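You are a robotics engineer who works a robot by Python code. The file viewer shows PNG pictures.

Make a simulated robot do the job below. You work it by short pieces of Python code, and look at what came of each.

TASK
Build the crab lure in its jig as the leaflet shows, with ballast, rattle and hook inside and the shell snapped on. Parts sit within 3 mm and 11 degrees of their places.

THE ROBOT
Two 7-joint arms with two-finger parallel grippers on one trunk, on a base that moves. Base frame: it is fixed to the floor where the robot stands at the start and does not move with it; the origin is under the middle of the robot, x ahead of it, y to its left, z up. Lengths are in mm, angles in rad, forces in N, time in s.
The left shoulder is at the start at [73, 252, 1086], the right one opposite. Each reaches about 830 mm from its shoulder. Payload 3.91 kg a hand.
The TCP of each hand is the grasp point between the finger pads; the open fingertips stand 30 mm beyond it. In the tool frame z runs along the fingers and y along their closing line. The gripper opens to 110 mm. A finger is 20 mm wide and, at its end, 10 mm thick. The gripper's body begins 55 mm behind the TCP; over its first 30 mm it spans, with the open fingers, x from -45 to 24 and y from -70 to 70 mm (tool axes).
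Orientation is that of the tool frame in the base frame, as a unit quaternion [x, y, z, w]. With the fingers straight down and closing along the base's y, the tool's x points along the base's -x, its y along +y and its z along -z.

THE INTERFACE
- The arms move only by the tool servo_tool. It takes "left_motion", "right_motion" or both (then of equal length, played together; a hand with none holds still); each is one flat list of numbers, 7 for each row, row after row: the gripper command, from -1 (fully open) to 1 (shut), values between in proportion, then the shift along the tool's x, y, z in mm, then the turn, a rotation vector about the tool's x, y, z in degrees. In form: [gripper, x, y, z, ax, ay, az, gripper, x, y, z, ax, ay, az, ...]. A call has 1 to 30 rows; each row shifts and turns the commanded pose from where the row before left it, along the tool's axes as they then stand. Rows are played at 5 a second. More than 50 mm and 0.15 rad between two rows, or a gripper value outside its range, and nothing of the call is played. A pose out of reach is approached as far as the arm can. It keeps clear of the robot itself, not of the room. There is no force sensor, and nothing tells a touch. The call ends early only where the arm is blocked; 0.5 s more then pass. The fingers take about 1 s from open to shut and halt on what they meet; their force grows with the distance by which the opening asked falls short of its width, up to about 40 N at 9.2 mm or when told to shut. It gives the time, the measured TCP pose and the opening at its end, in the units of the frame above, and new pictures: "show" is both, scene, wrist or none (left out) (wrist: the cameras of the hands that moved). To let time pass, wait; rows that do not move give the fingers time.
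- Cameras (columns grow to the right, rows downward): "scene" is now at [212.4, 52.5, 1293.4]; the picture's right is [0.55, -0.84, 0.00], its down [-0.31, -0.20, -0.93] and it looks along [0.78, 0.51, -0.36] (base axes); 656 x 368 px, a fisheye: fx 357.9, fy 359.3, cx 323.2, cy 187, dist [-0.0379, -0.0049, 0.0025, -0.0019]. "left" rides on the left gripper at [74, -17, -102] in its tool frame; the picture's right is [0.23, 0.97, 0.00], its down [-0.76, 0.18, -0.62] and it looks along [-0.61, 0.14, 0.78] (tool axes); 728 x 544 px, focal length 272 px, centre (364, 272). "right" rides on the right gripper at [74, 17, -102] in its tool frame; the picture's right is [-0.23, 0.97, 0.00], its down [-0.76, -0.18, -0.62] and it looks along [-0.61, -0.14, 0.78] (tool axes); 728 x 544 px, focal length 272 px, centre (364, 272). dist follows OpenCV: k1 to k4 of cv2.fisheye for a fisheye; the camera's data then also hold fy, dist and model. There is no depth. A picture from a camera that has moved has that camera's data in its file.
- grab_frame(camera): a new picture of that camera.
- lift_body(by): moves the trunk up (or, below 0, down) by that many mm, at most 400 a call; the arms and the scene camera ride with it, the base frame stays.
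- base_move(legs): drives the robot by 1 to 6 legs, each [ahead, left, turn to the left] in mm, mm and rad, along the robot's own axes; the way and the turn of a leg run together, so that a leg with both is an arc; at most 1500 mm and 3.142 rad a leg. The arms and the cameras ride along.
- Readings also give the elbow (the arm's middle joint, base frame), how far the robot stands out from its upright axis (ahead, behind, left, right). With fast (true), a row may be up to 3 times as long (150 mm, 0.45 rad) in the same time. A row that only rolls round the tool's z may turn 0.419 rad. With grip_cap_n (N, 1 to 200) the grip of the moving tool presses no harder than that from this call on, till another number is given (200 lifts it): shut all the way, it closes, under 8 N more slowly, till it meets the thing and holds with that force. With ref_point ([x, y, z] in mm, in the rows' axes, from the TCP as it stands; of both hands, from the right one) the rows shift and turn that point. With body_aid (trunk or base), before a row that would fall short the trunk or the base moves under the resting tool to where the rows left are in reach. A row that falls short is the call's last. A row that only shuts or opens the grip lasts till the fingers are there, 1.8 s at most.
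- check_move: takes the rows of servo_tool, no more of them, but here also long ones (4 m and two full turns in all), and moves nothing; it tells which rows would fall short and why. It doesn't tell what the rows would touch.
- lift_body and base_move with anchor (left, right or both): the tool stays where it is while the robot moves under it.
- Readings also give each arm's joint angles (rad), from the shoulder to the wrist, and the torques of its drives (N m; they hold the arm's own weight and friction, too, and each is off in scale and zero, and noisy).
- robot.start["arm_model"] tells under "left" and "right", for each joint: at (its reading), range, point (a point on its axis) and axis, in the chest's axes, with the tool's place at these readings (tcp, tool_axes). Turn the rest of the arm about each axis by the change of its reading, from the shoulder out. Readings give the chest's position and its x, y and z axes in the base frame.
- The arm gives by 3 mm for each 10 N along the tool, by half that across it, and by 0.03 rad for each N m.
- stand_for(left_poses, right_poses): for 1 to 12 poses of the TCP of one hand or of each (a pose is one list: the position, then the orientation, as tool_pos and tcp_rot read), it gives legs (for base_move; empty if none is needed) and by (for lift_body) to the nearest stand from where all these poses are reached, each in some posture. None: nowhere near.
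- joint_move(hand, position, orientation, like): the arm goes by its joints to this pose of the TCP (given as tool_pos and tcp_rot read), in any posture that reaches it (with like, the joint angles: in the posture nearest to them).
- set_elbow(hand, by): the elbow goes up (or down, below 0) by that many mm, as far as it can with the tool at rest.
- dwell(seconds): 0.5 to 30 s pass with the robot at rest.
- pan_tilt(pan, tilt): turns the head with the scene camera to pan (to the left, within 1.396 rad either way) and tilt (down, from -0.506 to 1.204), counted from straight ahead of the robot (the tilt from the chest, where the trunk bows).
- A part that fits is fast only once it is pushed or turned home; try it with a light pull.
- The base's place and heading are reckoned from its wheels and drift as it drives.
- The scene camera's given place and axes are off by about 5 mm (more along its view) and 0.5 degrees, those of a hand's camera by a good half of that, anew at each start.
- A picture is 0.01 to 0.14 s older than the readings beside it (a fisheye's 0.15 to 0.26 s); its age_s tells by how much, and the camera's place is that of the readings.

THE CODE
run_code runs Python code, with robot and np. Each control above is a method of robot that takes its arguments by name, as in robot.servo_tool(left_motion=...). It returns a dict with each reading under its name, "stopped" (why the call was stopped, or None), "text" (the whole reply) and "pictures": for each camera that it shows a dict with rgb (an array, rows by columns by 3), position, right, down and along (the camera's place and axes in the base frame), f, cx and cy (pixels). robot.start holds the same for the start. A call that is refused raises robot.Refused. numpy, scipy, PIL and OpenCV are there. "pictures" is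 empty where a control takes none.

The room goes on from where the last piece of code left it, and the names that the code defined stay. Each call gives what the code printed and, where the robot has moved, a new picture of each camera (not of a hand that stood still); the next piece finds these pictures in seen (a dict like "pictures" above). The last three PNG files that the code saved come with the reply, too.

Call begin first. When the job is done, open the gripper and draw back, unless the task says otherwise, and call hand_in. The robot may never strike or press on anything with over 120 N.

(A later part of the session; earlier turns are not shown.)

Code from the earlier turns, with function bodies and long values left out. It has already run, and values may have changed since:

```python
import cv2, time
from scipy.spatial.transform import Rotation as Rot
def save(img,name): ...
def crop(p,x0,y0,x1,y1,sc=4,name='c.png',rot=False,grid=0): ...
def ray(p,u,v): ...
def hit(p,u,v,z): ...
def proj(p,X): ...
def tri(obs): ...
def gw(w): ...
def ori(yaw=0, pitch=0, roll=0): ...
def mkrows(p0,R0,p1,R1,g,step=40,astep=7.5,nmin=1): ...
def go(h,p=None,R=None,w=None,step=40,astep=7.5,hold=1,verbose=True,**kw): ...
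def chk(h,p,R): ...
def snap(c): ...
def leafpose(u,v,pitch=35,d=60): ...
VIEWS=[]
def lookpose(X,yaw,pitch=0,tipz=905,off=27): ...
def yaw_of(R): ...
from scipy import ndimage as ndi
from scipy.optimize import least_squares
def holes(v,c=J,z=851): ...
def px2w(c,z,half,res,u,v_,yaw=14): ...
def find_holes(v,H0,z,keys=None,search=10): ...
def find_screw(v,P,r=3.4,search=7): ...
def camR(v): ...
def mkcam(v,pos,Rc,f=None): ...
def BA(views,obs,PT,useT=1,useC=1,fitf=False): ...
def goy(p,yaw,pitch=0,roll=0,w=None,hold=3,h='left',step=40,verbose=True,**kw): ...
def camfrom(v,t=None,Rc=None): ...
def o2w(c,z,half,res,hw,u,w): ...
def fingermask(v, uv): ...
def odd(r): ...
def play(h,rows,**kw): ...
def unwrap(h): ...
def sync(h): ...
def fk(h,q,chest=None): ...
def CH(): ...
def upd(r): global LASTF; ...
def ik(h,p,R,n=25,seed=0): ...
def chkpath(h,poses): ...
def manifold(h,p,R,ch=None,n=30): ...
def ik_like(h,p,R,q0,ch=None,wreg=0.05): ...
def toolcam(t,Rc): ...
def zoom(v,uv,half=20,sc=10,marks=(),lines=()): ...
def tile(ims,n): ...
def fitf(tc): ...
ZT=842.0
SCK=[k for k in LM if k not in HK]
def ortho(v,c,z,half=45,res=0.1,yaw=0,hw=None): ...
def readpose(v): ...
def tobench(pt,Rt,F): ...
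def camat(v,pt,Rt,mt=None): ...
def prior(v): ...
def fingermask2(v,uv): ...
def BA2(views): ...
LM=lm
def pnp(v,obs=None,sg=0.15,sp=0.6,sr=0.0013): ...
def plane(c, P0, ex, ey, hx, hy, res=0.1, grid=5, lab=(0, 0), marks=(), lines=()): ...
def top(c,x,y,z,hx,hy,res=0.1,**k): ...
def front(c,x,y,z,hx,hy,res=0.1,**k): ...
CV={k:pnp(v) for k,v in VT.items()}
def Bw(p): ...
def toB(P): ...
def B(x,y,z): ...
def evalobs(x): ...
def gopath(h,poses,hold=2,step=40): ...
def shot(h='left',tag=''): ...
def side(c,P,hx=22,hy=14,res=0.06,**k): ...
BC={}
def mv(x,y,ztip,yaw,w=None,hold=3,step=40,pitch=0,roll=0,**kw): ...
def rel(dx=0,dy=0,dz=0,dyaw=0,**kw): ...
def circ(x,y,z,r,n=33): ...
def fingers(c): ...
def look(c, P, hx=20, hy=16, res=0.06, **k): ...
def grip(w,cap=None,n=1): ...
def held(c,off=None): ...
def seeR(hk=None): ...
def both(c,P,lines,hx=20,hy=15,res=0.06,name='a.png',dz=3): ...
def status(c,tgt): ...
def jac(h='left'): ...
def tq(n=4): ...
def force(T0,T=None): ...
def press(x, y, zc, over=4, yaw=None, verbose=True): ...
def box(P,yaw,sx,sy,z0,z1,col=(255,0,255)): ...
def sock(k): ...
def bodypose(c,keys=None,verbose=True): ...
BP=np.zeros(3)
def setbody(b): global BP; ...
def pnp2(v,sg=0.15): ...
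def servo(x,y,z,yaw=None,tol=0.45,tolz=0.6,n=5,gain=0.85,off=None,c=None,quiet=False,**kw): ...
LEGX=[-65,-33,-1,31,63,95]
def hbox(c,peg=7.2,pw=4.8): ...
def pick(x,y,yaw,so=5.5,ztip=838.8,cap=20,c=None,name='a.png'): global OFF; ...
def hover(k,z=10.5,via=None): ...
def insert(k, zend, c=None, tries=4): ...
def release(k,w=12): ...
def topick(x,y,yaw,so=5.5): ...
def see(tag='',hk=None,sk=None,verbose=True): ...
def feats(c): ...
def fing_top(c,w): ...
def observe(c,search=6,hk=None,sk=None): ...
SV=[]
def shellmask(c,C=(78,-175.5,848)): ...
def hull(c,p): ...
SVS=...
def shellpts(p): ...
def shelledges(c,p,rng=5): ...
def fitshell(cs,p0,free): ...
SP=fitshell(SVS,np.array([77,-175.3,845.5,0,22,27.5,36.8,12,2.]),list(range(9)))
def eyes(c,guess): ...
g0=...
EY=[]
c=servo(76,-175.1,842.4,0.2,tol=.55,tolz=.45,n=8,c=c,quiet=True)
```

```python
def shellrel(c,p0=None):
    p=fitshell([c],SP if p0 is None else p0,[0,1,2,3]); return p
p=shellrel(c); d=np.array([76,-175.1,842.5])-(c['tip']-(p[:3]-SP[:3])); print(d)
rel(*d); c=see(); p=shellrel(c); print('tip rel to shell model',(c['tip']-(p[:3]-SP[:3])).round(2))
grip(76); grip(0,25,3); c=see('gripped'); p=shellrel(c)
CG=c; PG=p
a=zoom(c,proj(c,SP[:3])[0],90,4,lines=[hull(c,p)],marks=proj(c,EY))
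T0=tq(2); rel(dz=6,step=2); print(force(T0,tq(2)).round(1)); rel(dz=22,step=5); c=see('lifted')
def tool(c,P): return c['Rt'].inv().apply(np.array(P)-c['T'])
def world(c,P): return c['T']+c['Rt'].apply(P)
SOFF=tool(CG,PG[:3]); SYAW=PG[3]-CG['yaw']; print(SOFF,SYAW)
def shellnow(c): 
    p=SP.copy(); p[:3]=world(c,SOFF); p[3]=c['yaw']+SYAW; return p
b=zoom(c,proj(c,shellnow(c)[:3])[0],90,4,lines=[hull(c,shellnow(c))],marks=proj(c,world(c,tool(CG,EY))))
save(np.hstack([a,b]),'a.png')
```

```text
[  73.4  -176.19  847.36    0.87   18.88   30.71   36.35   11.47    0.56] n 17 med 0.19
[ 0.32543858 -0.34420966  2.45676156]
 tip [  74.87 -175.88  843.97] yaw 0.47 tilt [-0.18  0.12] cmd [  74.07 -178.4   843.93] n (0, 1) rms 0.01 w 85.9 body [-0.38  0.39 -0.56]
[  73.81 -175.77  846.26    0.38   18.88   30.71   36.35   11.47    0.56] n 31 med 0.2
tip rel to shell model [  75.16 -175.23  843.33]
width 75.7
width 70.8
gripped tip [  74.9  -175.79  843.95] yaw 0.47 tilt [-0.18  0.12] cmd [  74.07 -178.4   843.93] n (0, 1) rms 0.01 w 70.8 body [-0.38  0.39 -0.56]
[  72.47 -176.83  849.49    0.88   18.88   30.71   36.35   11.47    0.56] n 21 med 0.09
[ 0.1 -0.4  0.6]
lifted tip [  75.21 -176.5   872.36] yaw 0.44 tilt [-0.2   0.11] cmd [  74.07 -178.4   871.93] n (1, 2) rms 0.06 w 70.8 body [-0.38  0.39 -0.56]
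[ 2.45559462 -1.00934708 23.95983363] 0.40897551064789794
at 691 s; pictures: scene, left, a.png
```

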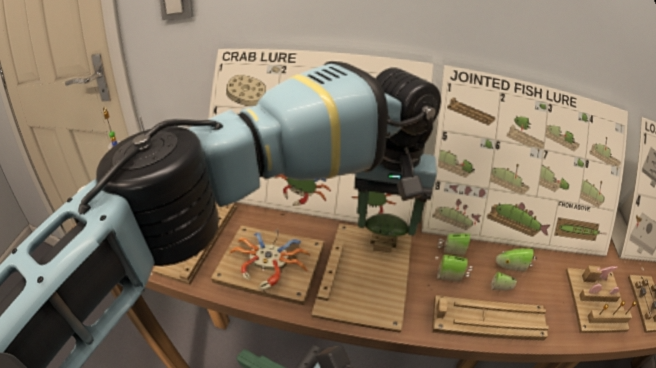

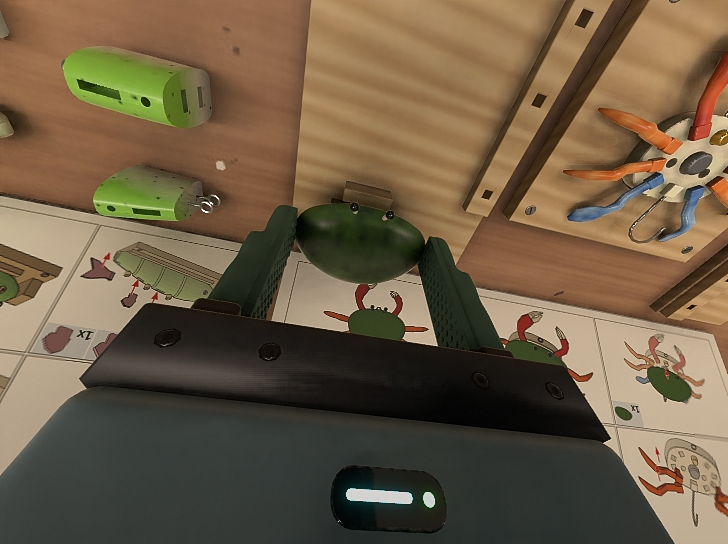

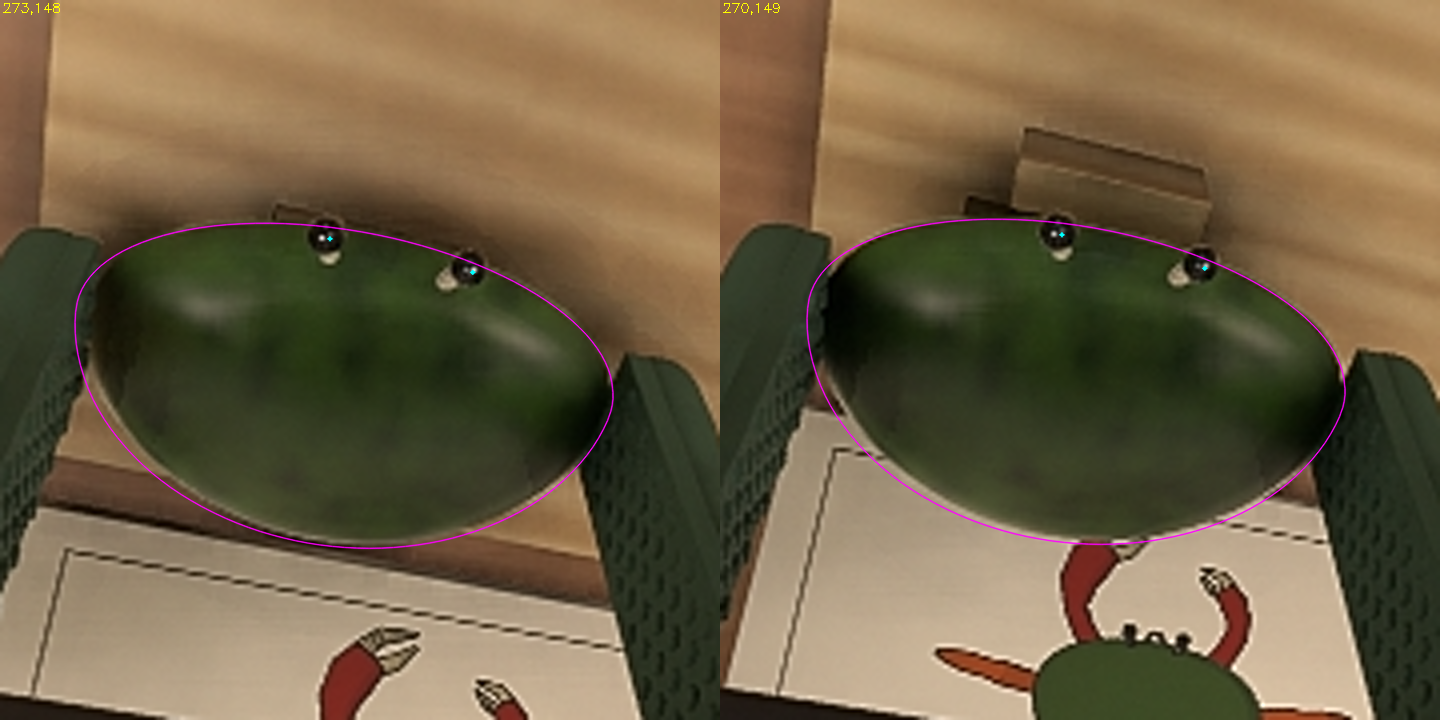

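```python
SOFF=tool(CG,SP[:3]); SOFF[1]=0; SYAW=SP[3]-CG['yaw']; print(SOFF,SYAW)
EOFF=tool(CG,EY); EOFF[:,1]-=EOFF[:,1].mean()
PINO=np.array([tool(CG,(83,-175.1+s*12,830)) for s in(1,-1)]); PINO[:,1]-=PINO[:,1].mean(); print(PINO)
rel(dz=12,step=12,hold=0); mv(-6,-1,884,0,step=25,hold=2); rel(dz=-16,step=8); c=see('over jig'); r=seeR()
def pinlines(c): 
    L=[]
    for P in world(c,PINO): L+=[circ(*P,2.4),[P,P+[0,0,15]]]
    return L
save(side(r,(0,0,856),45,22,0.07,lines=pinlines(c)+[(circ(*LM[k],2.7),(0,255,255)) for k in('pinL','pinR')]+fingers(c)),'a.png')
```

```text
[ 0.80063353  0.         27.83569528] -0.27738201879863045
[[ -8.24795359  11.99956054  43.44690246]
 [ -8.04923958 -11.99956054  43.39493567]]
over jig tip [ -6.39   1.61 868.14] yaw 0.41 tilt [0.05 0.1 ] cmd [ -6  -1 868] n (0, 2) rms 0.04 w 70.8 body [-0.38  0.39 -0.56]
at 695 s; pictures: scene, left, a.png
```

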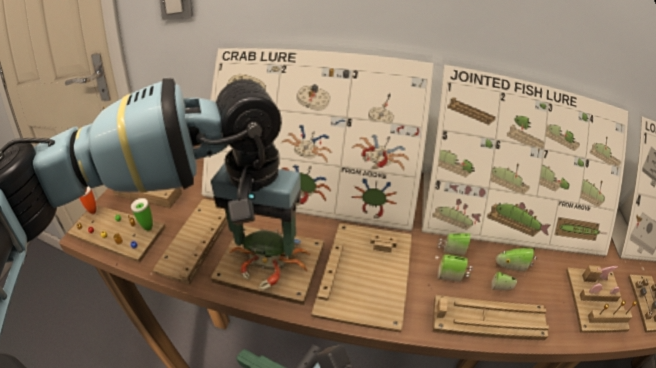

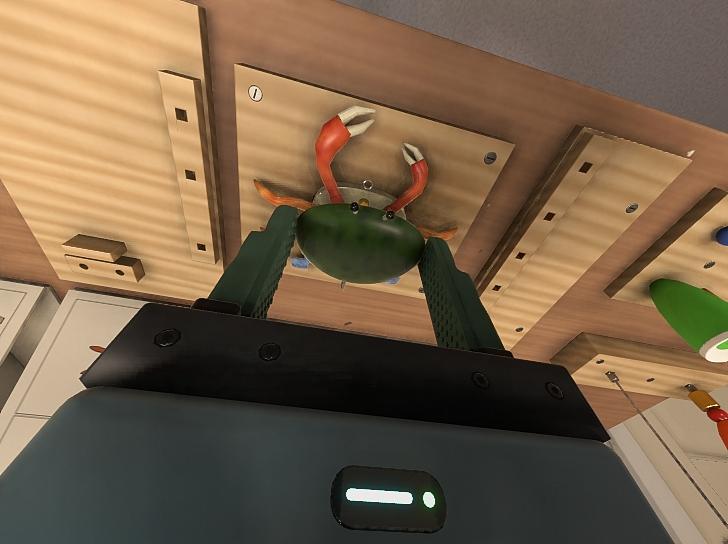

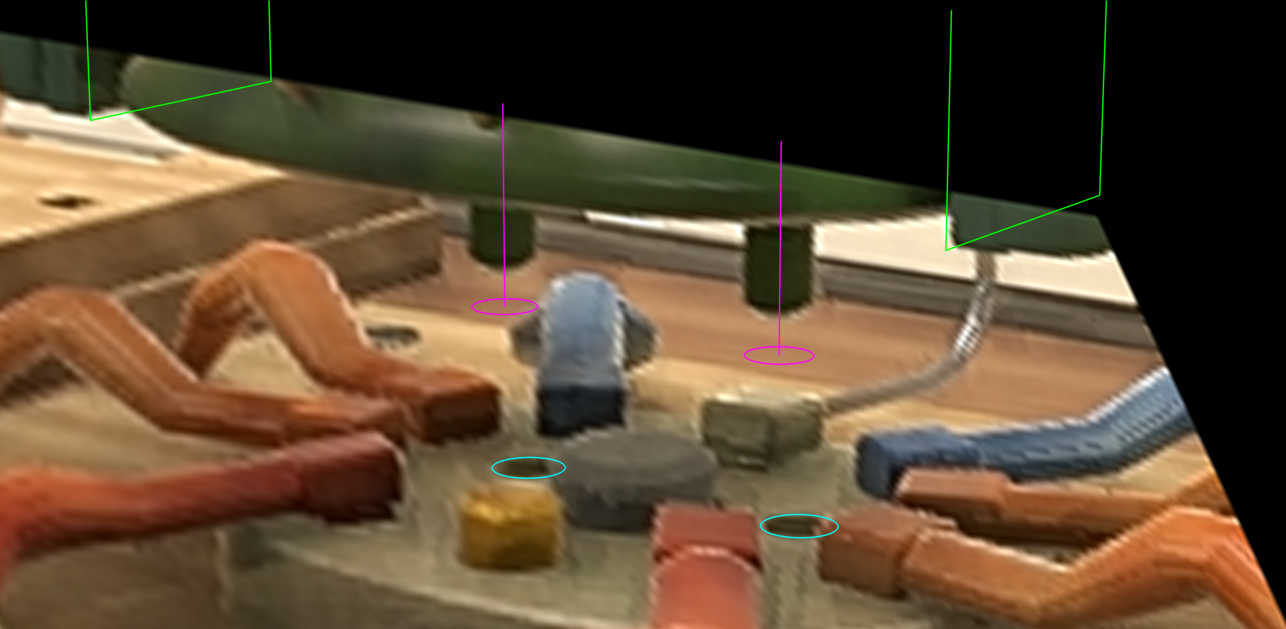

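```python
PINO[:,2]-=3.4
RH={f'h{i}':np.array([LEGX[i],119.8,838.]) for i in range(6)}; RH.update(h6=np.array([-38,-102.2,838.]),h7=np.array([-6.2,-102.2,838.]),h8=np.array([46,-102.1,838.]))
def find_rh(c,P):
    res=.15; im,X=ortho(c,P,P[2],8,res); g=im.astype(np.float32)[...,:2].mean(2)
    cc=ndi.uniform_filter(g,int(4.5/res)); m=int(4.5/res); s=cc[m:-m,m:-m]; iy,ix=np.unravel_index(s.argmin(),s.shape); Pc=X[iy+m,ix+m]
    for it in range(3):
        d=np.abs(X-Pc)[...,:2].max(2); ring=(d>3.5)&(d<4.5); inner=d<1.8
        if not ring.any() or not inner.any(): return None
        hi=np.median(g[ring]); idx=ndi.distance_transform_edt(~inner,return_distances=False,return_indices=True); lo=ndi.gaussian_filter(g,1.5)[idx[0],idx[1]]
        w=((g<(hi+lo)/2)&(d<3.7))|inner; Pc=X[w].mean(0)
    A=w.sum()*res**2
    return (proj(c,Pc)[0],Pc,A) if 22<A<37 and np.median(g[inner])<0.65*hi else None
good=[pnp2(v) for v in VIEWS[-40:] if v['h']=='left' and sum(k in SCK for k in v.get('obs',{}))>=4]; print(len(good))
for k,P in RH.items():
    E=[f[1] for f in [find_rh(cc,P) for cc in good if not fingermask2(cc,proj(cc,P)[0])] if f]
    print(k,len(E),np.round(np.median(E,0),2) if E else '',np.round(np.std(E,0),2) if E else '')
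    if len(E)>=3: LM[k]=np.median(E,0)
_observe=observe
def observe(c,search=6,hk=None,sk=None):
    o=_observe(c,search,hk,sk)
    for k in RH:
        if k in LM and not fingermask2(c,proj(c,LM[k])[0]):
            f=find_rh(c,LM[k])
            if f: o[k]=f[0]
    return o
PM=PINO.mean(0); LM['pins']=(LM['pinL']+LM['pinR'])/2; print(LM['pins'],BP)
c=see(hk=[]); print({k:(proj(c,LM[k])[0]-uv).round(1).tolist() for k,uv in c['obs'].items()})
c=servo('pins',0,5,BP[2]-SYAW,off=PM,tol=.7,tolz=1,c=c,hk=[]); r=seeR()
def pinlines(c): 
    L=[]
    for P in world(c,PINO): L+=[circ(*P,1.7),[P,P*[1,1,0]+[0,0,ZT]]]
    return L+[(circ(*LM[k],2.7),(0,255,255)) for k in('pinL','pinR')]
save(side(r,LM['pins']+[0,0,6],28,13,0.04,lines=pinlines(c)),'a.png')
```

```text
8
h0 8 [-65.18 119.86 838.  ] [0.05 0.05 0.  ]
h1 8 [-33.11 119.86 838.  ] [0.04 0.03 0.  ]
h2 8 [ -1.17 119.82 838.  ] [0.02 0.03 0.  ]
h3 8 [ 30.88 119.76 838.  ] [0.03 0.03 0.  ]
h4 2 [ 62.77 119.71 838.  ] [0.   0.01 0.  ]
h5 0  
h6 6 [ -38.1  -101.88  838.  ] [0.05 0.04 0.  ]
h7 8 [  -6.16 -101.79  838.  ] [0.06 0.07 0.  ]
h8 8 [  45.8  -101.72  838.  ] [0.02 0.04 0.  ]
[  2.6198334    0.35657082 842.        ] [-0.38002316  0.38590644 -0.56027806]
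 tip [ -6.39   1.6  867.96] yaw 0.43 tilt [-0.02  0.06] cmd [ -6  -1 868] n (0, 9) rms 0.11 w 70.8 body [-0.38  0.39 -0.56]
{'sFL': [0.0, 0.3], 'sFR': [0.0, 0.1], 'h0': [0.1, -0.1], 'h1': [0.0, -0.0], 'h2': [-0.1, 0.0], 'h3': [-0.1, -0.0], 'h6': [-0.2, -0.2], 'h7': [0.0, 0.0], 'h8': [0.2, 0.1]}
  err [  0.87  -1.32 -10.44] yaw -0.71 n (0, 9) rms 0.11 it 0
  err [-0.55 -0.29 -1.92] yaw 0.08 n (0, 9) rms 0.12 it 1
  err [-0.54 -0.26 -0.96] yaw 0.09 n (0, 9) rms 0.1 it 2
at 697 s; pictures: scene, left, a.png
```

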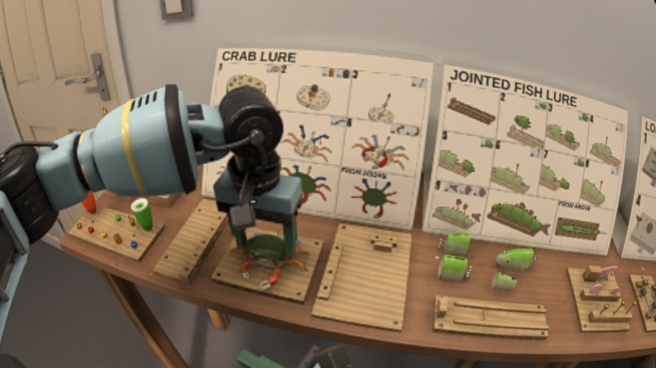

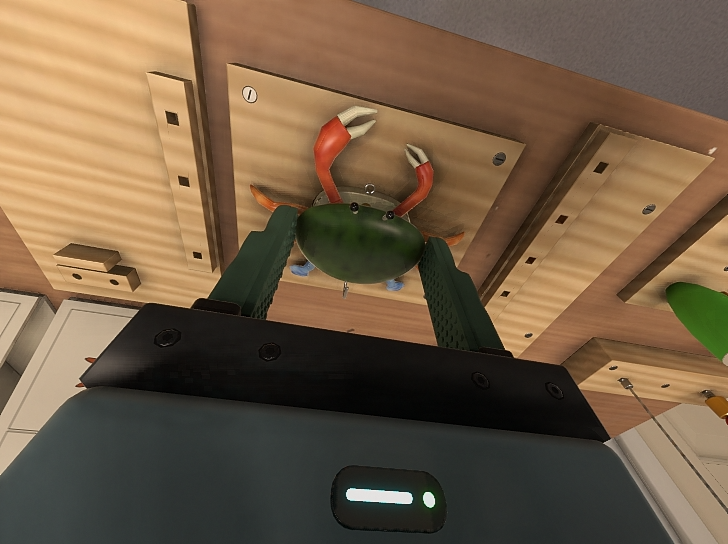

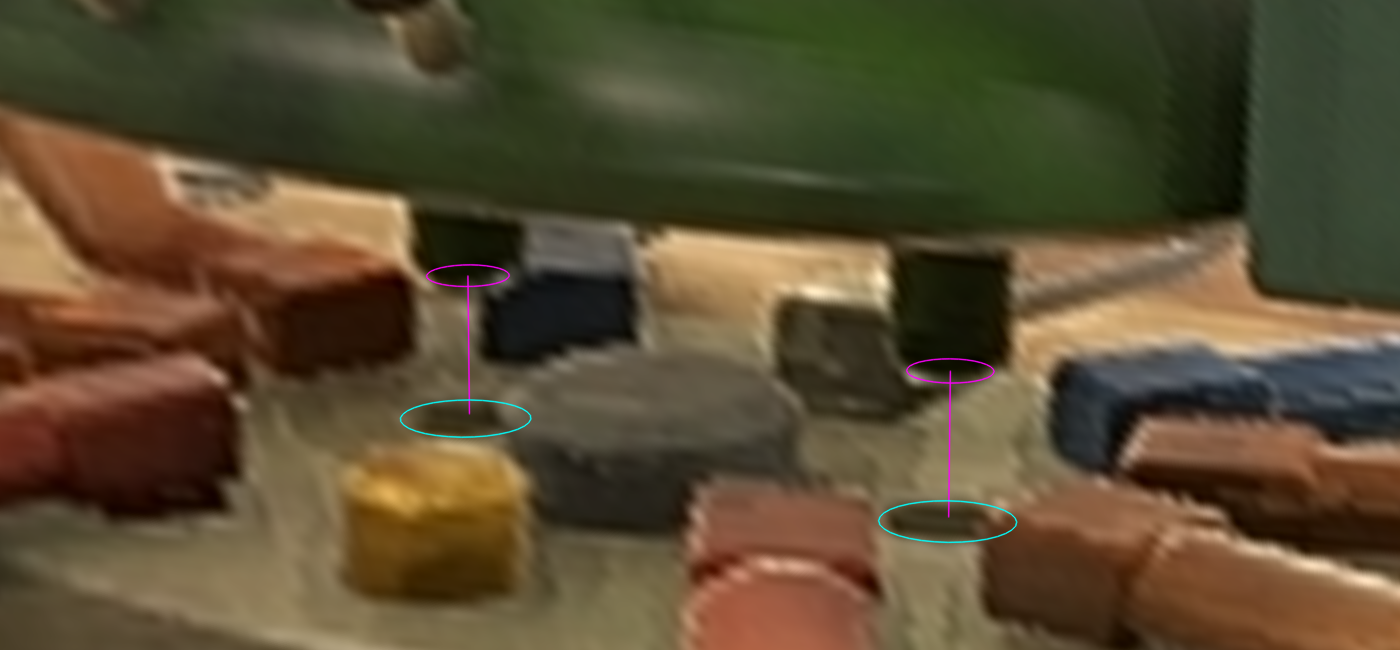

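```python
OFF=PM.copy()
c=servo('pins',0,1.0,BP[2]-SYAW,off=PM,tol=.38,tolz=.7,n=10,gain=.8,c=c,hk=[],quiet=True); P=held(c); e=LM['pins']-P; T0=tq(3); bz=c['tip'][2]-BC['z']
rel(e[0]*.7,e[1]*.7,(ZT-1.8)-P[2],step=1.5); c=see(hk=[]); P=held(c); print('rel',(P-LM['pins']).round(2),'lag',round(c['tip'][2]-BC['z']-bz,2),force(T0,tq(3)).round(1))
r=seeR(); save(side(r,(0,0,850),48,16,0.07,lines=pinlines(c)+fingers(c)),'a.png')
save(zoom(c,proj(c,shellnow(c)[:3])[0],100,4,lines=[hull(c,shellnow(c))],marks=proj(c,world(c,EOFF))),'b.png')
```

```text
err [-0.25 -0.11 -0.36] yaw 0.07 n (0, 9) rms 0.11 it 8
 tip [ -5.4    1.02 851.17] yaw -0.4 tilt [0.02 0.12] cmd [ -6.1   -2.54 851.57] n (0, 9) rms 0.11 w 70.8 body [-0.38  0.39 -0.56]
rel [ 0.14  0.63 -1.35] lag 0.45 [ 0.7 -1.2  2.5]
at 707 s; pictures: scene, left, a.png, b.png
```

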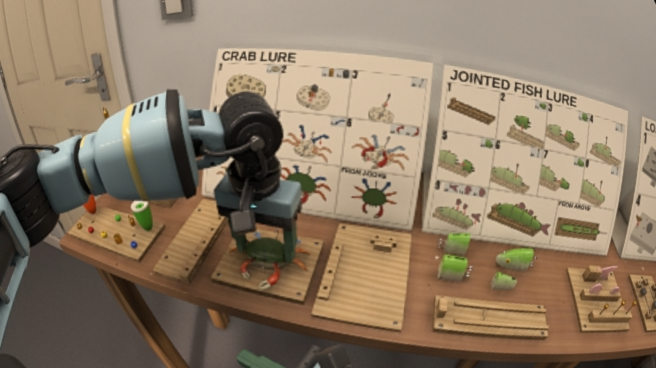

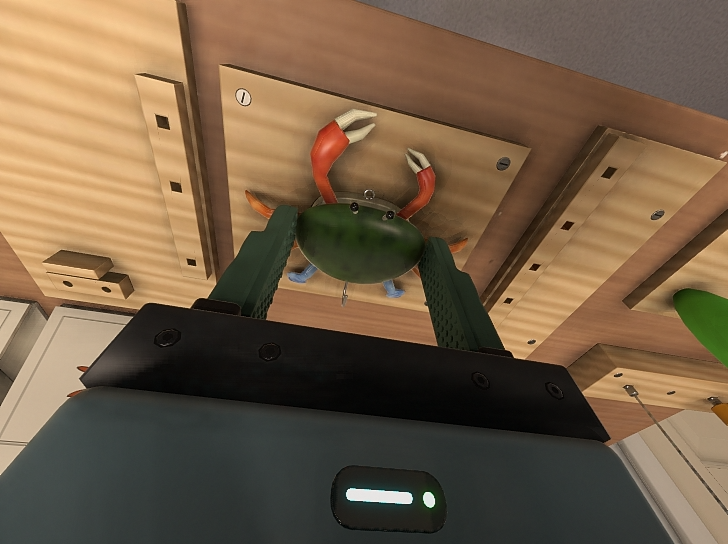

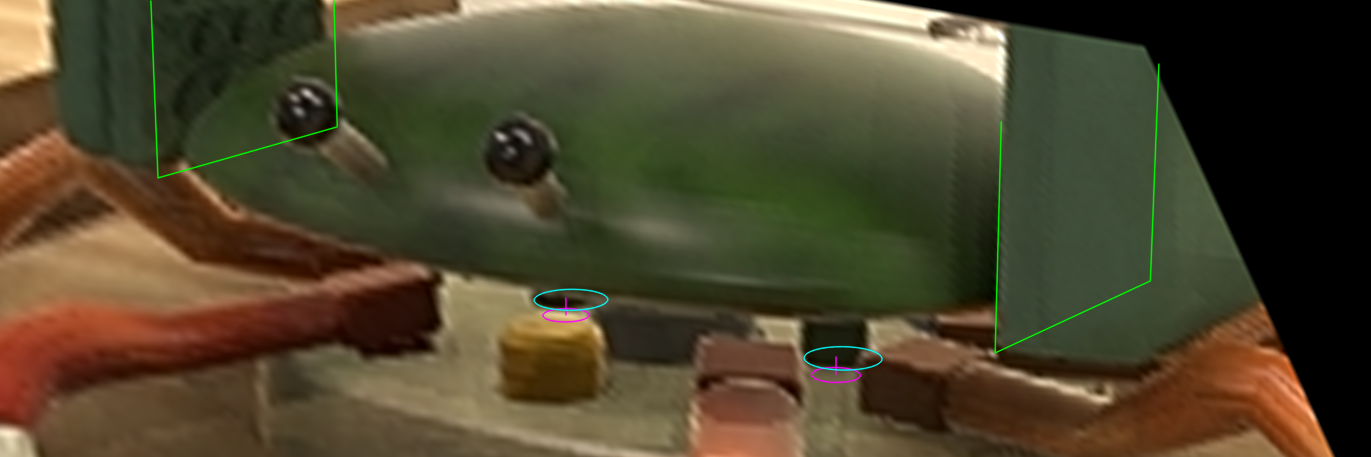

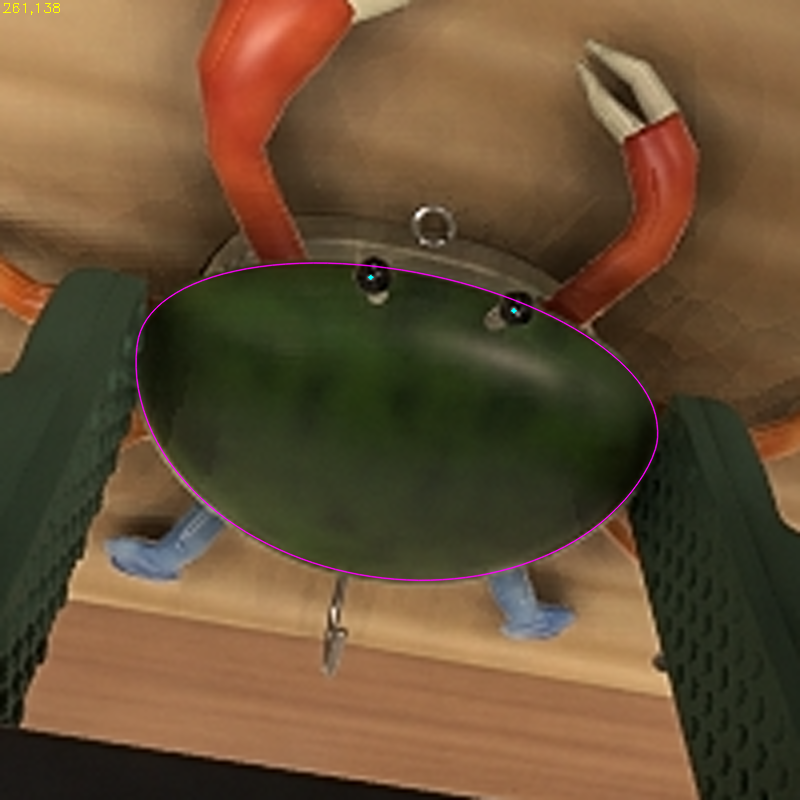

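```python
rel(0,-0.5,-1.0,step=1); c=see(hk=[]); P=held(c); print('rel',(P-LM['pins']).round(2),'lag',round(c['tip'][2]-BC['z']-bz,2),force(T0,tq(3)).round(1))
r=seeR(); save(side(r,LM['pins']+[0,0,3],28,9,0.04,lines=pinlines(c)),'a.png')
```

```text
tip [ -5.42   1.05 851.15] yaw -0.37 tilt [0.   0.14] cmd [ -6.1   -3.04 850.57] n (0, 9) rms 0.1 w 70.8 body [-0.38  0.39 -0.56]
rel [ 0.11  0.66 -1.37] lag 1.43 [ 0.6 -0.8  2.7]
at 710 s; pictures: scene, a.png
```

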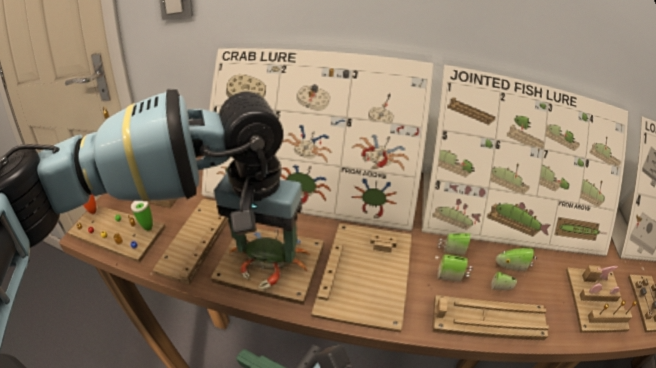

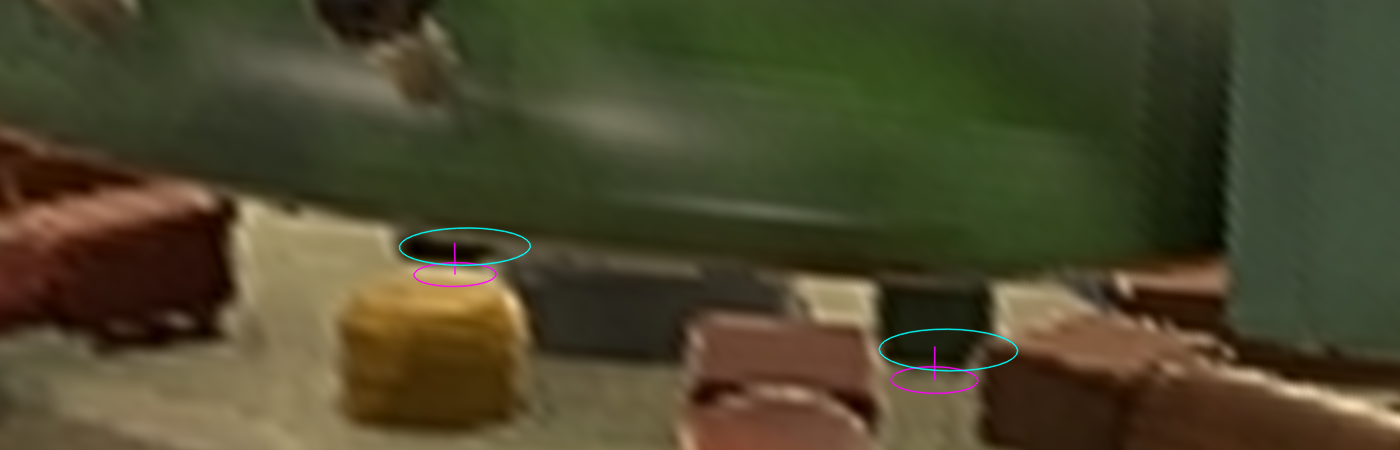

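```python
rel(0,0.2,1.0,step=1); c=see(hk=[]); print((held(c)-LM['pins']).round(2))
grip(75,n=3); r=seeR(); a=side(r,(0,0,850),48,16,0.07)
rel(dz=3,step=1.5,hold=1); grip(84,n=1); rel(dz=25,step=6); c=see(hk=[]); r=seeR()
def shellat(z):
    p=SP.copy(); p[:3]=LM['pins']+[-8.9,0,z]; p[3]=BP[2]; return p
def eyesat(z): return np.array(EY)-SP[:3]+shellat(z)[:3]
save(np.vstack([a,side(r,(0,0,850),48,16,0.07,marks=eyesat(5.3))]),'a.png')
E=[eyes(x,eyesat(6)) for x in (c,)]; print(E)
save(zoom(c,proj(c,shellat(5.3)[:3])[0],80,5,lines=[hull(c,shellat(5.3))],marks=proj(c,eyesat(5.3))),'b.png')
```

```text
tip [ -5.93   0.42 851.24] yaw -0.34 tilt [0.09 0.11] cmd [ -6.1   -2.84 851.57] n (0, 9) rms 0.1 w 70.8 body [-0.38  0.39 -0.56]
[-0.38  0.04 -1.27]
width 74.8
width 84.3
 tip [ -5.69   0.74 878.93] yaw -0.35 tilt [0.02 0.13] cmd [ -6.1   -2.84 879.57] n (0, 9) rms 0.09 w 84.3 body [-0.38  0.39 -0.56]
[[array([352.34543403, 186.01508673]), array([381.37906196, 192.14940703])]]
at 715 s; pictures: scene, left, a.png, b.png
```

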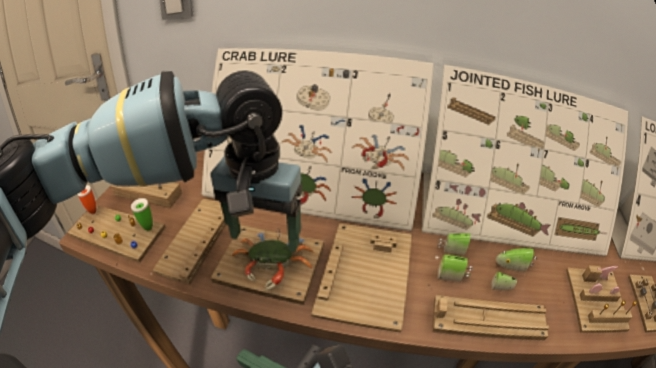

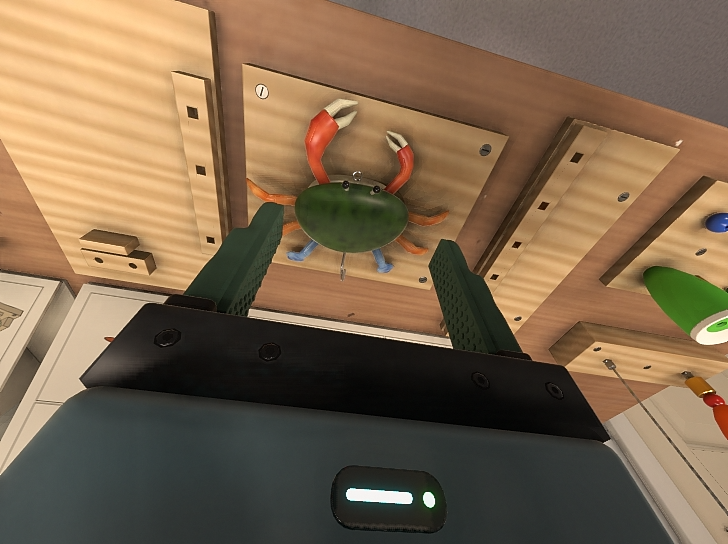

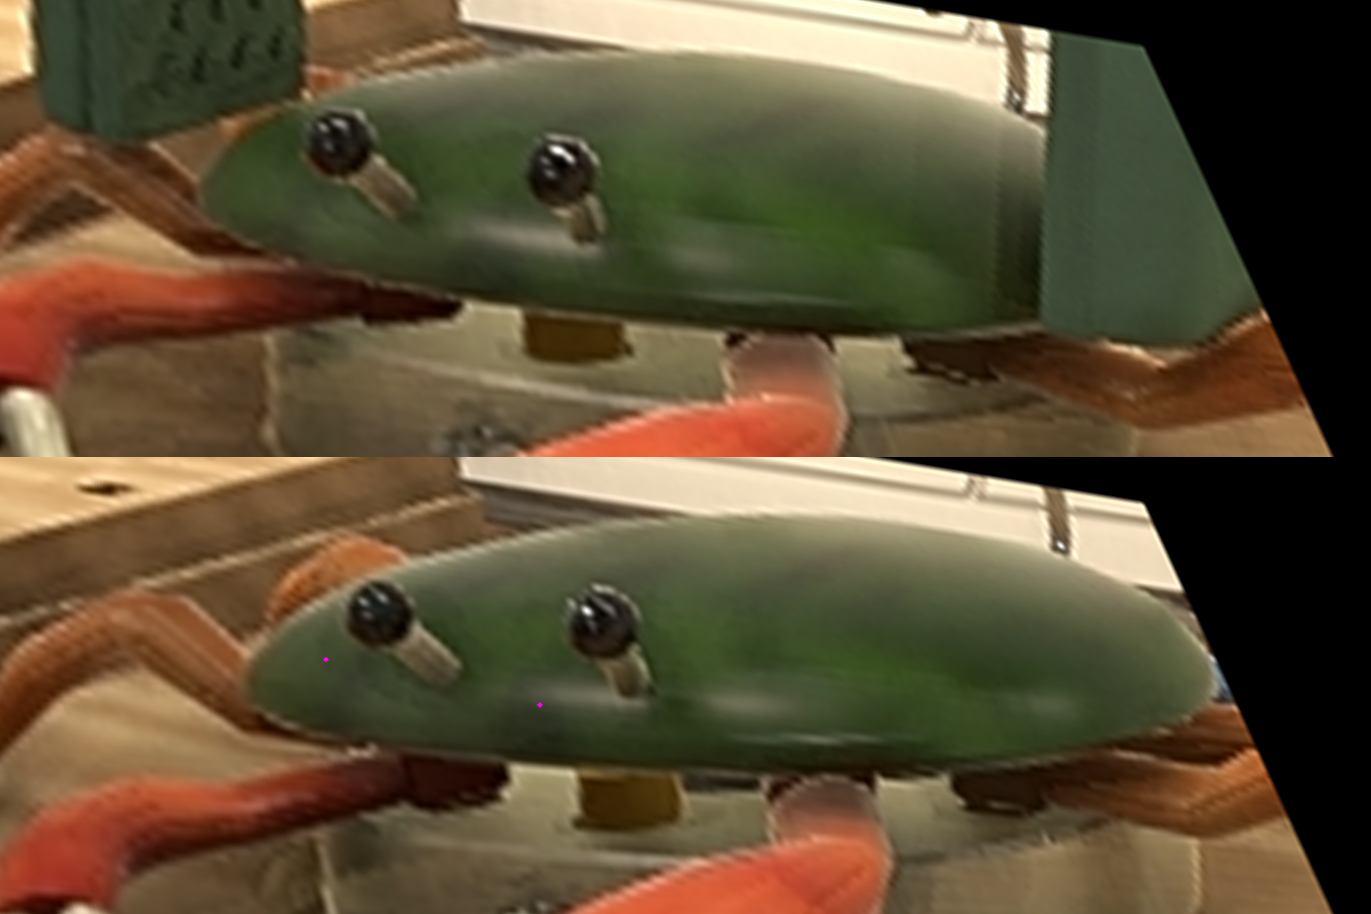

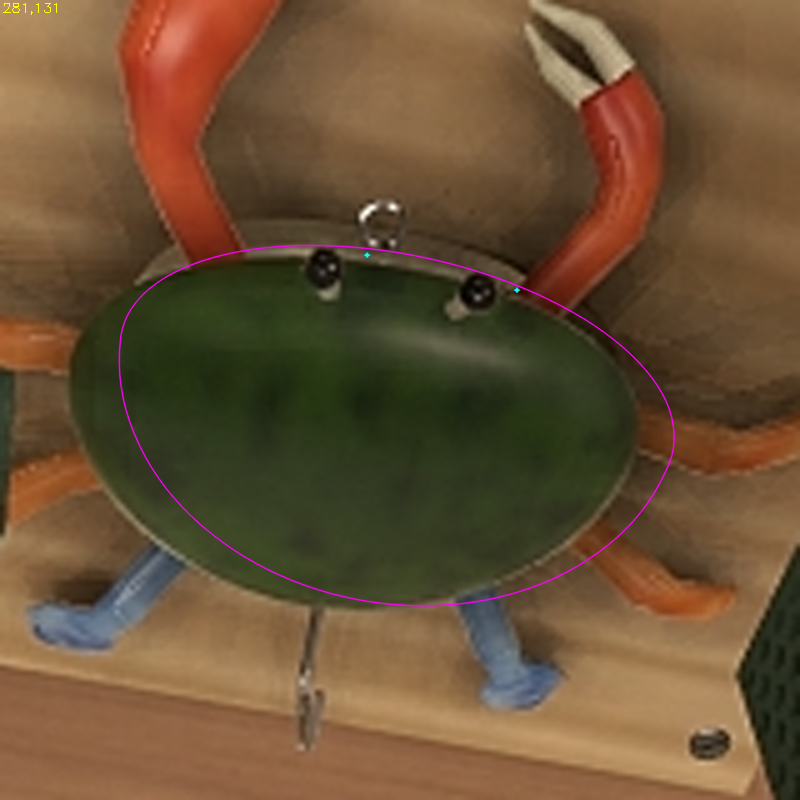

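```python
OV=[c]
mv(10,0,885,0,w=100,pitch=-20,hold=4); OV.append(see('ov',hk=[]))
mv(0,0,880,90,hold=4); OV.append(see('ov',hk=[]))
mv(0,0,880,180,hold=4); OV.append(see('ov',hk=[]))
mv(0,0,880,270,hold=4); OV.append(see('ov',hk=[]))
r=seeR()
def bodyline(z,g=0):
    th=np.linspace(0,2*np.pi,80); return [np.array([(22.5+g)*np.sign(np.cos(t))*abs(np.cos(t))**.8,(31+g)*np.sign(np.sin(t))*abs(np.sin(t))**.8,z]) for t in th]
save(tile([look(x,(0,0,842),58,42,0.165,lines=[bodyline(834)]) for x in OV[1:]],2),'a.png')
save(side(r,(0,0,844),50,24,0.07,lines=[bodyline(834),(bodyline(842),(0,255,255))]),'b.png')
```

```text
ov tip [  0.37   2.1  886.12] yaw 0.16 tilt [-19.51  -0.18] cmd [ 10   0 885] n (0, 8) rms 0.14 w 100.3 body [-0.38  0.39 -0.56]
ov tip [  0.29   3.08 879.95] yaw 90.18 tilt [ 0.06 -0.24] cmd [  0   0 880] n (0, 8) rms 0.14 w 100.3 body [-0.38  0.39 -0.56]
ov tip [ -0.53   2.85 879.43] yaw 180.42 tilt [ 0.19 -0.03] cmd [  0   0 880] n (0, 10) rms 0.1 w 100.3 body [-0.38  0.39 -0.56]
ov tip [  0.58   2.83 879.31] yaw 270.18 tilt [0.11 0.22] cmd [  0   0 880] n (0, 6) rms 0.07 w 100.3 body [-0.38  0.39 -0.56]
at 726 s; pictures: scene, left, a.png, b.png
```

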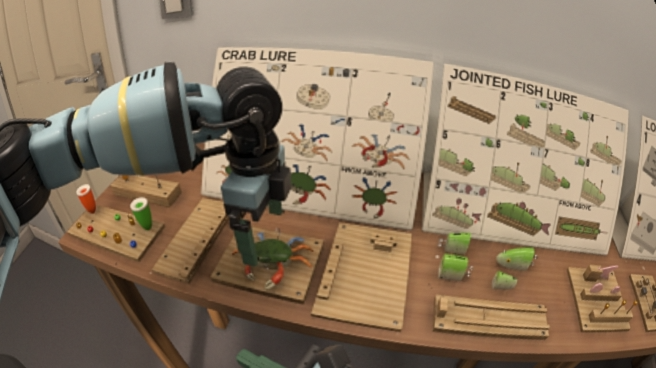

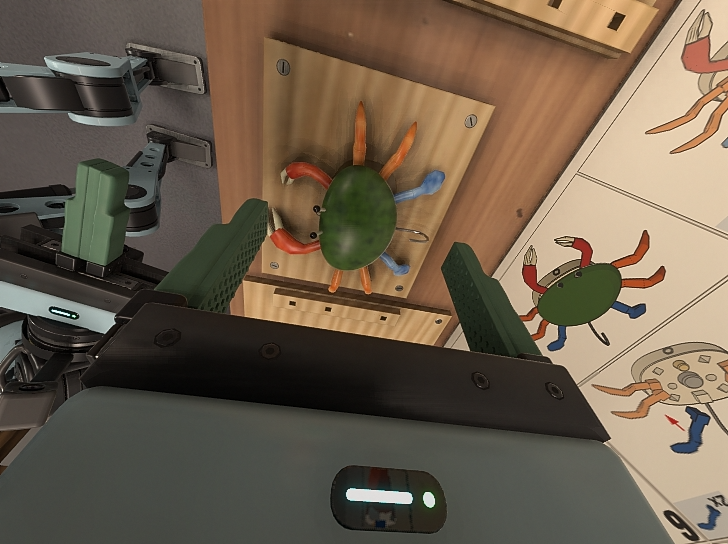

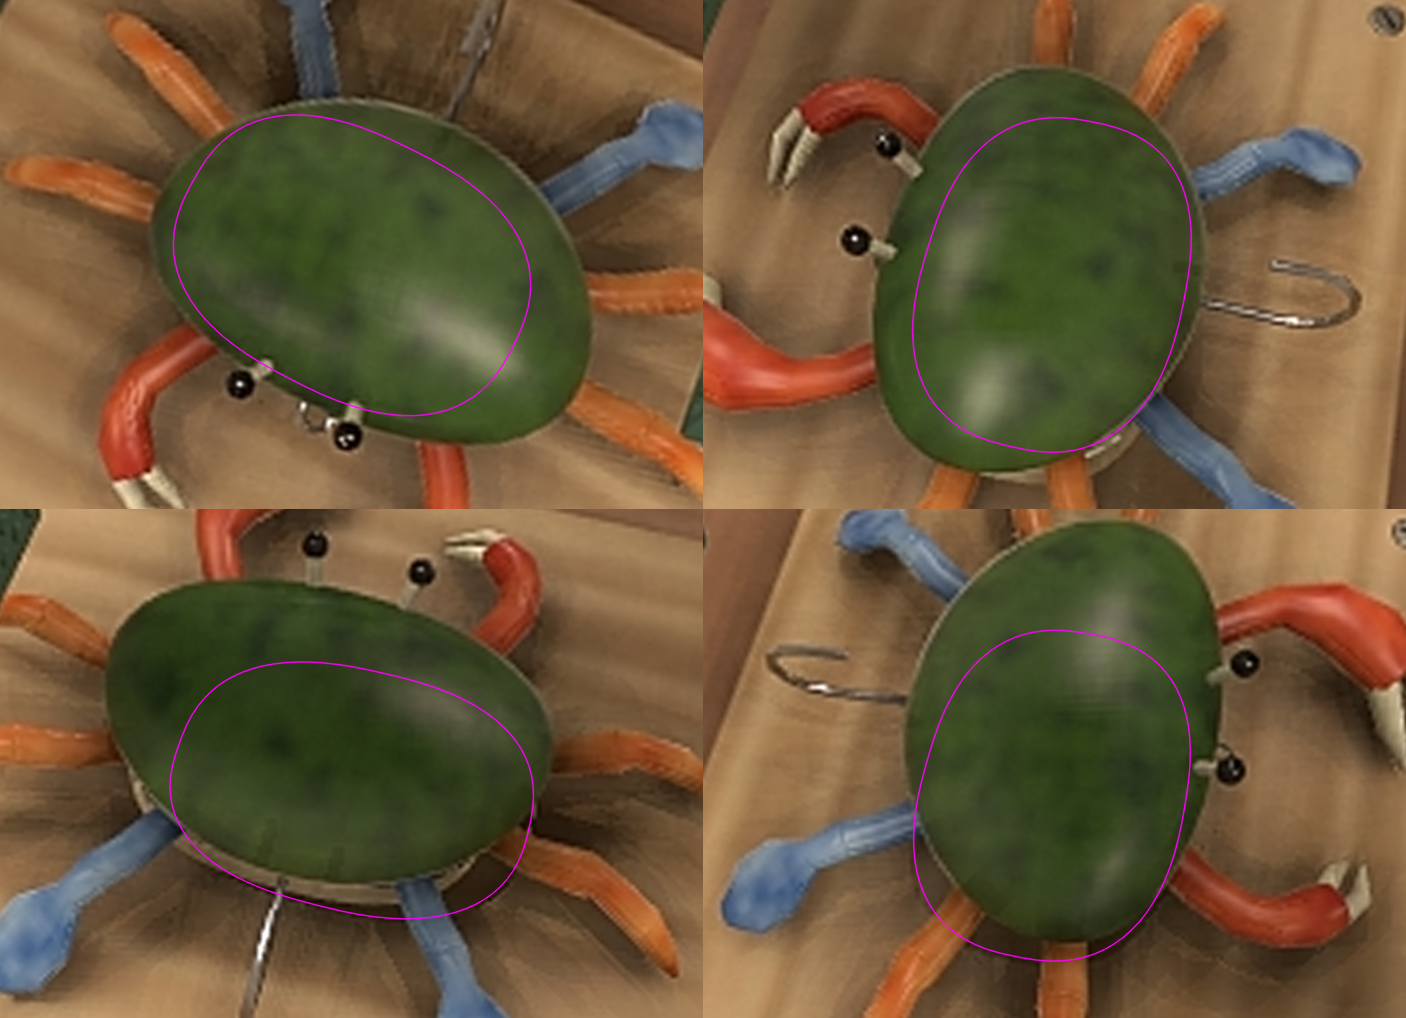

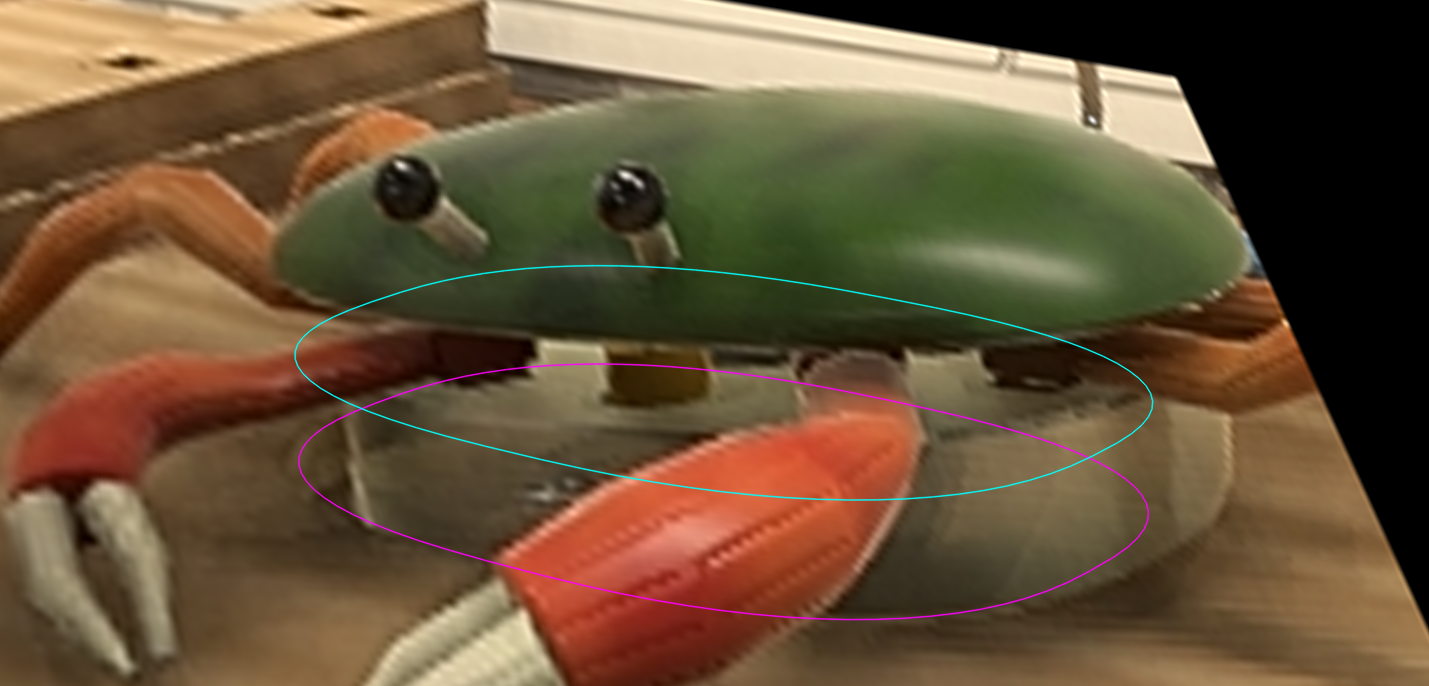

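```python
_shellpts=shellpts
def shellpts(p):
    if len(p)==9: return _shellpts(p)
    q=p[:9].copy(); q[:3]=0; return Rot.from_rotvec(np.radians([p[9],p[10],0])).apply(_shellpts(q))+p[:3]
def crabpose(views,guess,eg):
    p=fitshell(views,guess,[0,1,2,3,9,10]); p=fitshell(views,p,[0,1,2,3,9,10])
    E=[]
    for j in range(2):
        ob=[(x,*e[j]) for x,e in [(x,eyes(x,eg)) for x in views] if e[j] is not None]; X,e=tri(ob); E.append(X); print('eye',X.round(2),np.abs(e).max())
    return p,np.array(E)
g=np.r_[SP,0,0]; g[:3]=[-5,-5.5,849]
pc,EC=crabpose(OV,g,eyesat(7)+[1,-5,0])
print('eyes if seated',eyesat(5.3).round(1))
save(tile([zoom(x,proj(x,pc[:3])[0],75,3,lines=[hull(x,pc)],marks=proj(x,EC)) for x in OV[:5]],3),'a.png')
```

```text
[ -6.4   -4.73 851.04   1.66  18.88  30.71  36.35  11.47   0.56  -6.18   1.48] n 212 med 0.23
[ -6.41  -4.74 851.03   1.72  18.88  30.71  36.35  11.47   0.56  -6.24   1.38] n 209 med 0.23
eye [-26.35 -12.98 862.34] 1.0
eye [-26.84   4.24 860.57] 1.4
eyes if seated [[-27.2  -8.5 856.2]
 [-27.1   9.2 856.3]]
at 726 s; pictures: a.png
```

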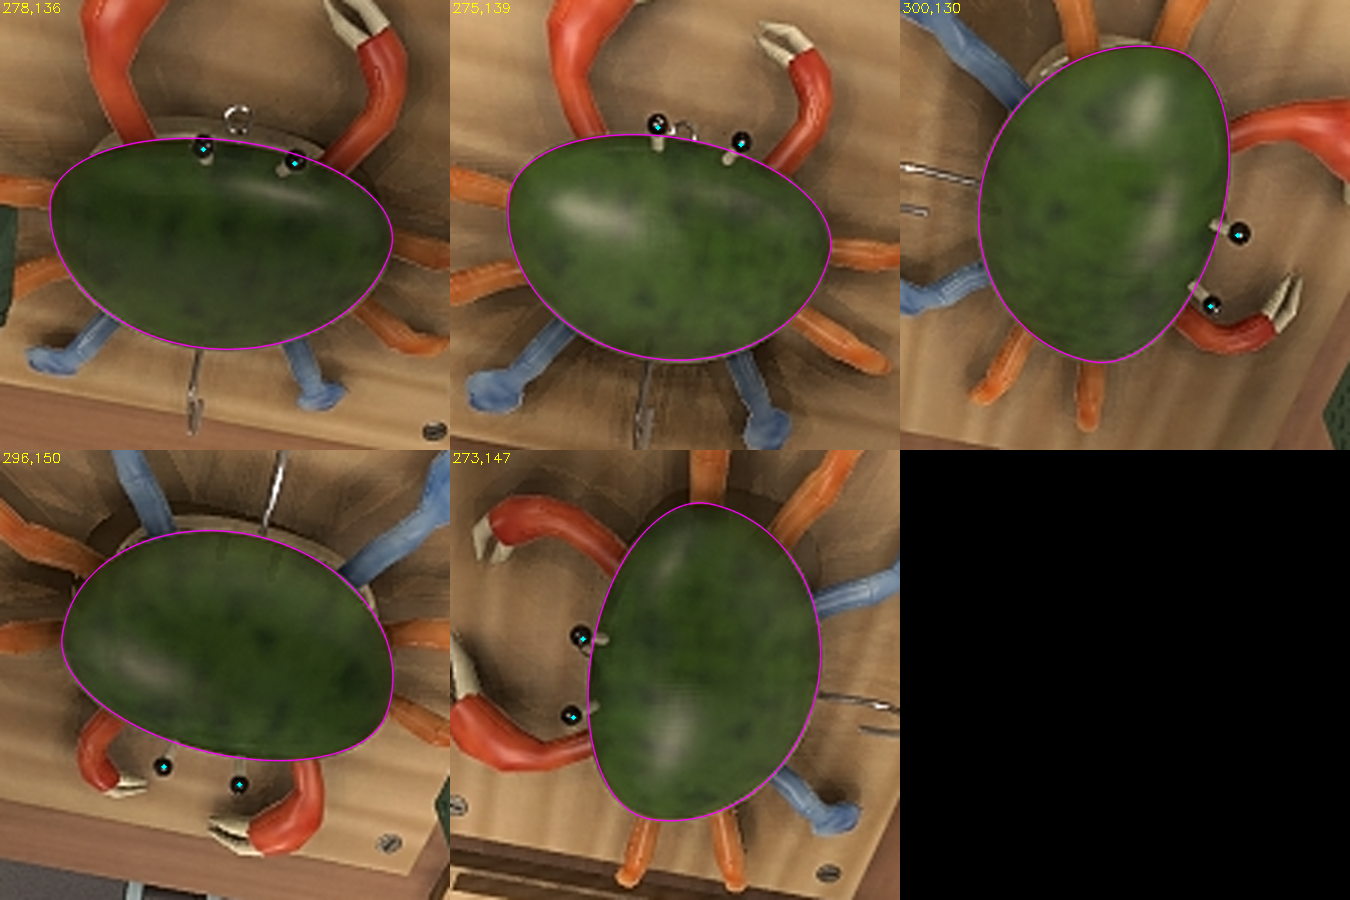

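```python
mv(-2,-5,885,135,w=0,hold=0); mv(-2,-6.5,878,0,hold=2); grip(0,15,1); rel(dz=-8,step=5)
c=servo(-2,-5,866,0,tol=.9,tolz=1,hk=[],quiet=True); T0=tq(3); bz=c['tip'][2]-BC['z']
def reyes(r,g):
    e=eyes(r,g); return np.round([x if x is not None else [0,0] for x in e],1).tolist()
r=seeR(); print('eyes px',reyes(r,EC),'seated px',proj(r,eyesat(5.3)).round(1).tolist())
for i in range(5):
    rel(dz=-2 if i==0 else -1.2,step=1.2); c=see(hk=[],verbose=False); f=force(T0,tq(2)); print(c['tip'].round(2),'lag',round(c['tip'][2]-BC['z']-bz,2),f.round(1))
    if f[2]>2.2: break
r=seeR(); print('eyes px',reyes(r,EC)); ims=[side(r,(0,0,848),50,17,0.14,lines=[(bodyline(842),(0,255,255))])]
for i in range(2):
    rel(dy=2.5,step=1); c=see(hk=[],verbose=False); f=force(T0,tq(2)); r=seeR(); print(c['tip'].round(2),round(BC['y'],2),'lag',round(c['tip'][2]-BC['z']-bz,2),f.round(1),reyes(r,EC))
    ims.append(side(r,(0,0,848),50,17,0.14,lines=[(bodyline(842),(0,255,255))]))
save(tile(ims,2),'a.png')
```

```text
width 0.0
  err [ 0.16  0.38 -0.23] yaw -0.56 n (0, 11) rms 0.27 it 1
eyes px [[614.3, 36.7], [580.3, 39.3]] seated px [[599.6, 51.0], [570.2, 47.5]]
[ -2.11  -5.37 864.14] lag -0.09 [-0.2 -0.  -0.2]
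[ -2.12  -5.28 863.27] lag 0.24 [ 0.1  0.2 -0.1]
[ -2.14  -5.3  862.34] lag 0.5 [-0.   0.  -0.1]
[ -2.28  -5.02 861.77] lag 1.13 [-0.4  1.3  0.9]
[ -2.44  -5.65 862.03] lag 2.59 [-1.6  2.5  5.3]
eyes px [[614.7, 38.7], [580.7, 41.2]]
[ -1.95  -3.64 861.66] -5.06 lag 2.22 [-0.5 -0.7  3.8] [[610.1, 40.6], [577.2, 43.1]]
[ -1.69   0.   860.23] -2.56 lag 0.8 [ 0.1 -0.1 -0.2] [[620.9, 26.7], [573.8, 44.8]]
at 750 s; pictures: scene, left, a.png
```

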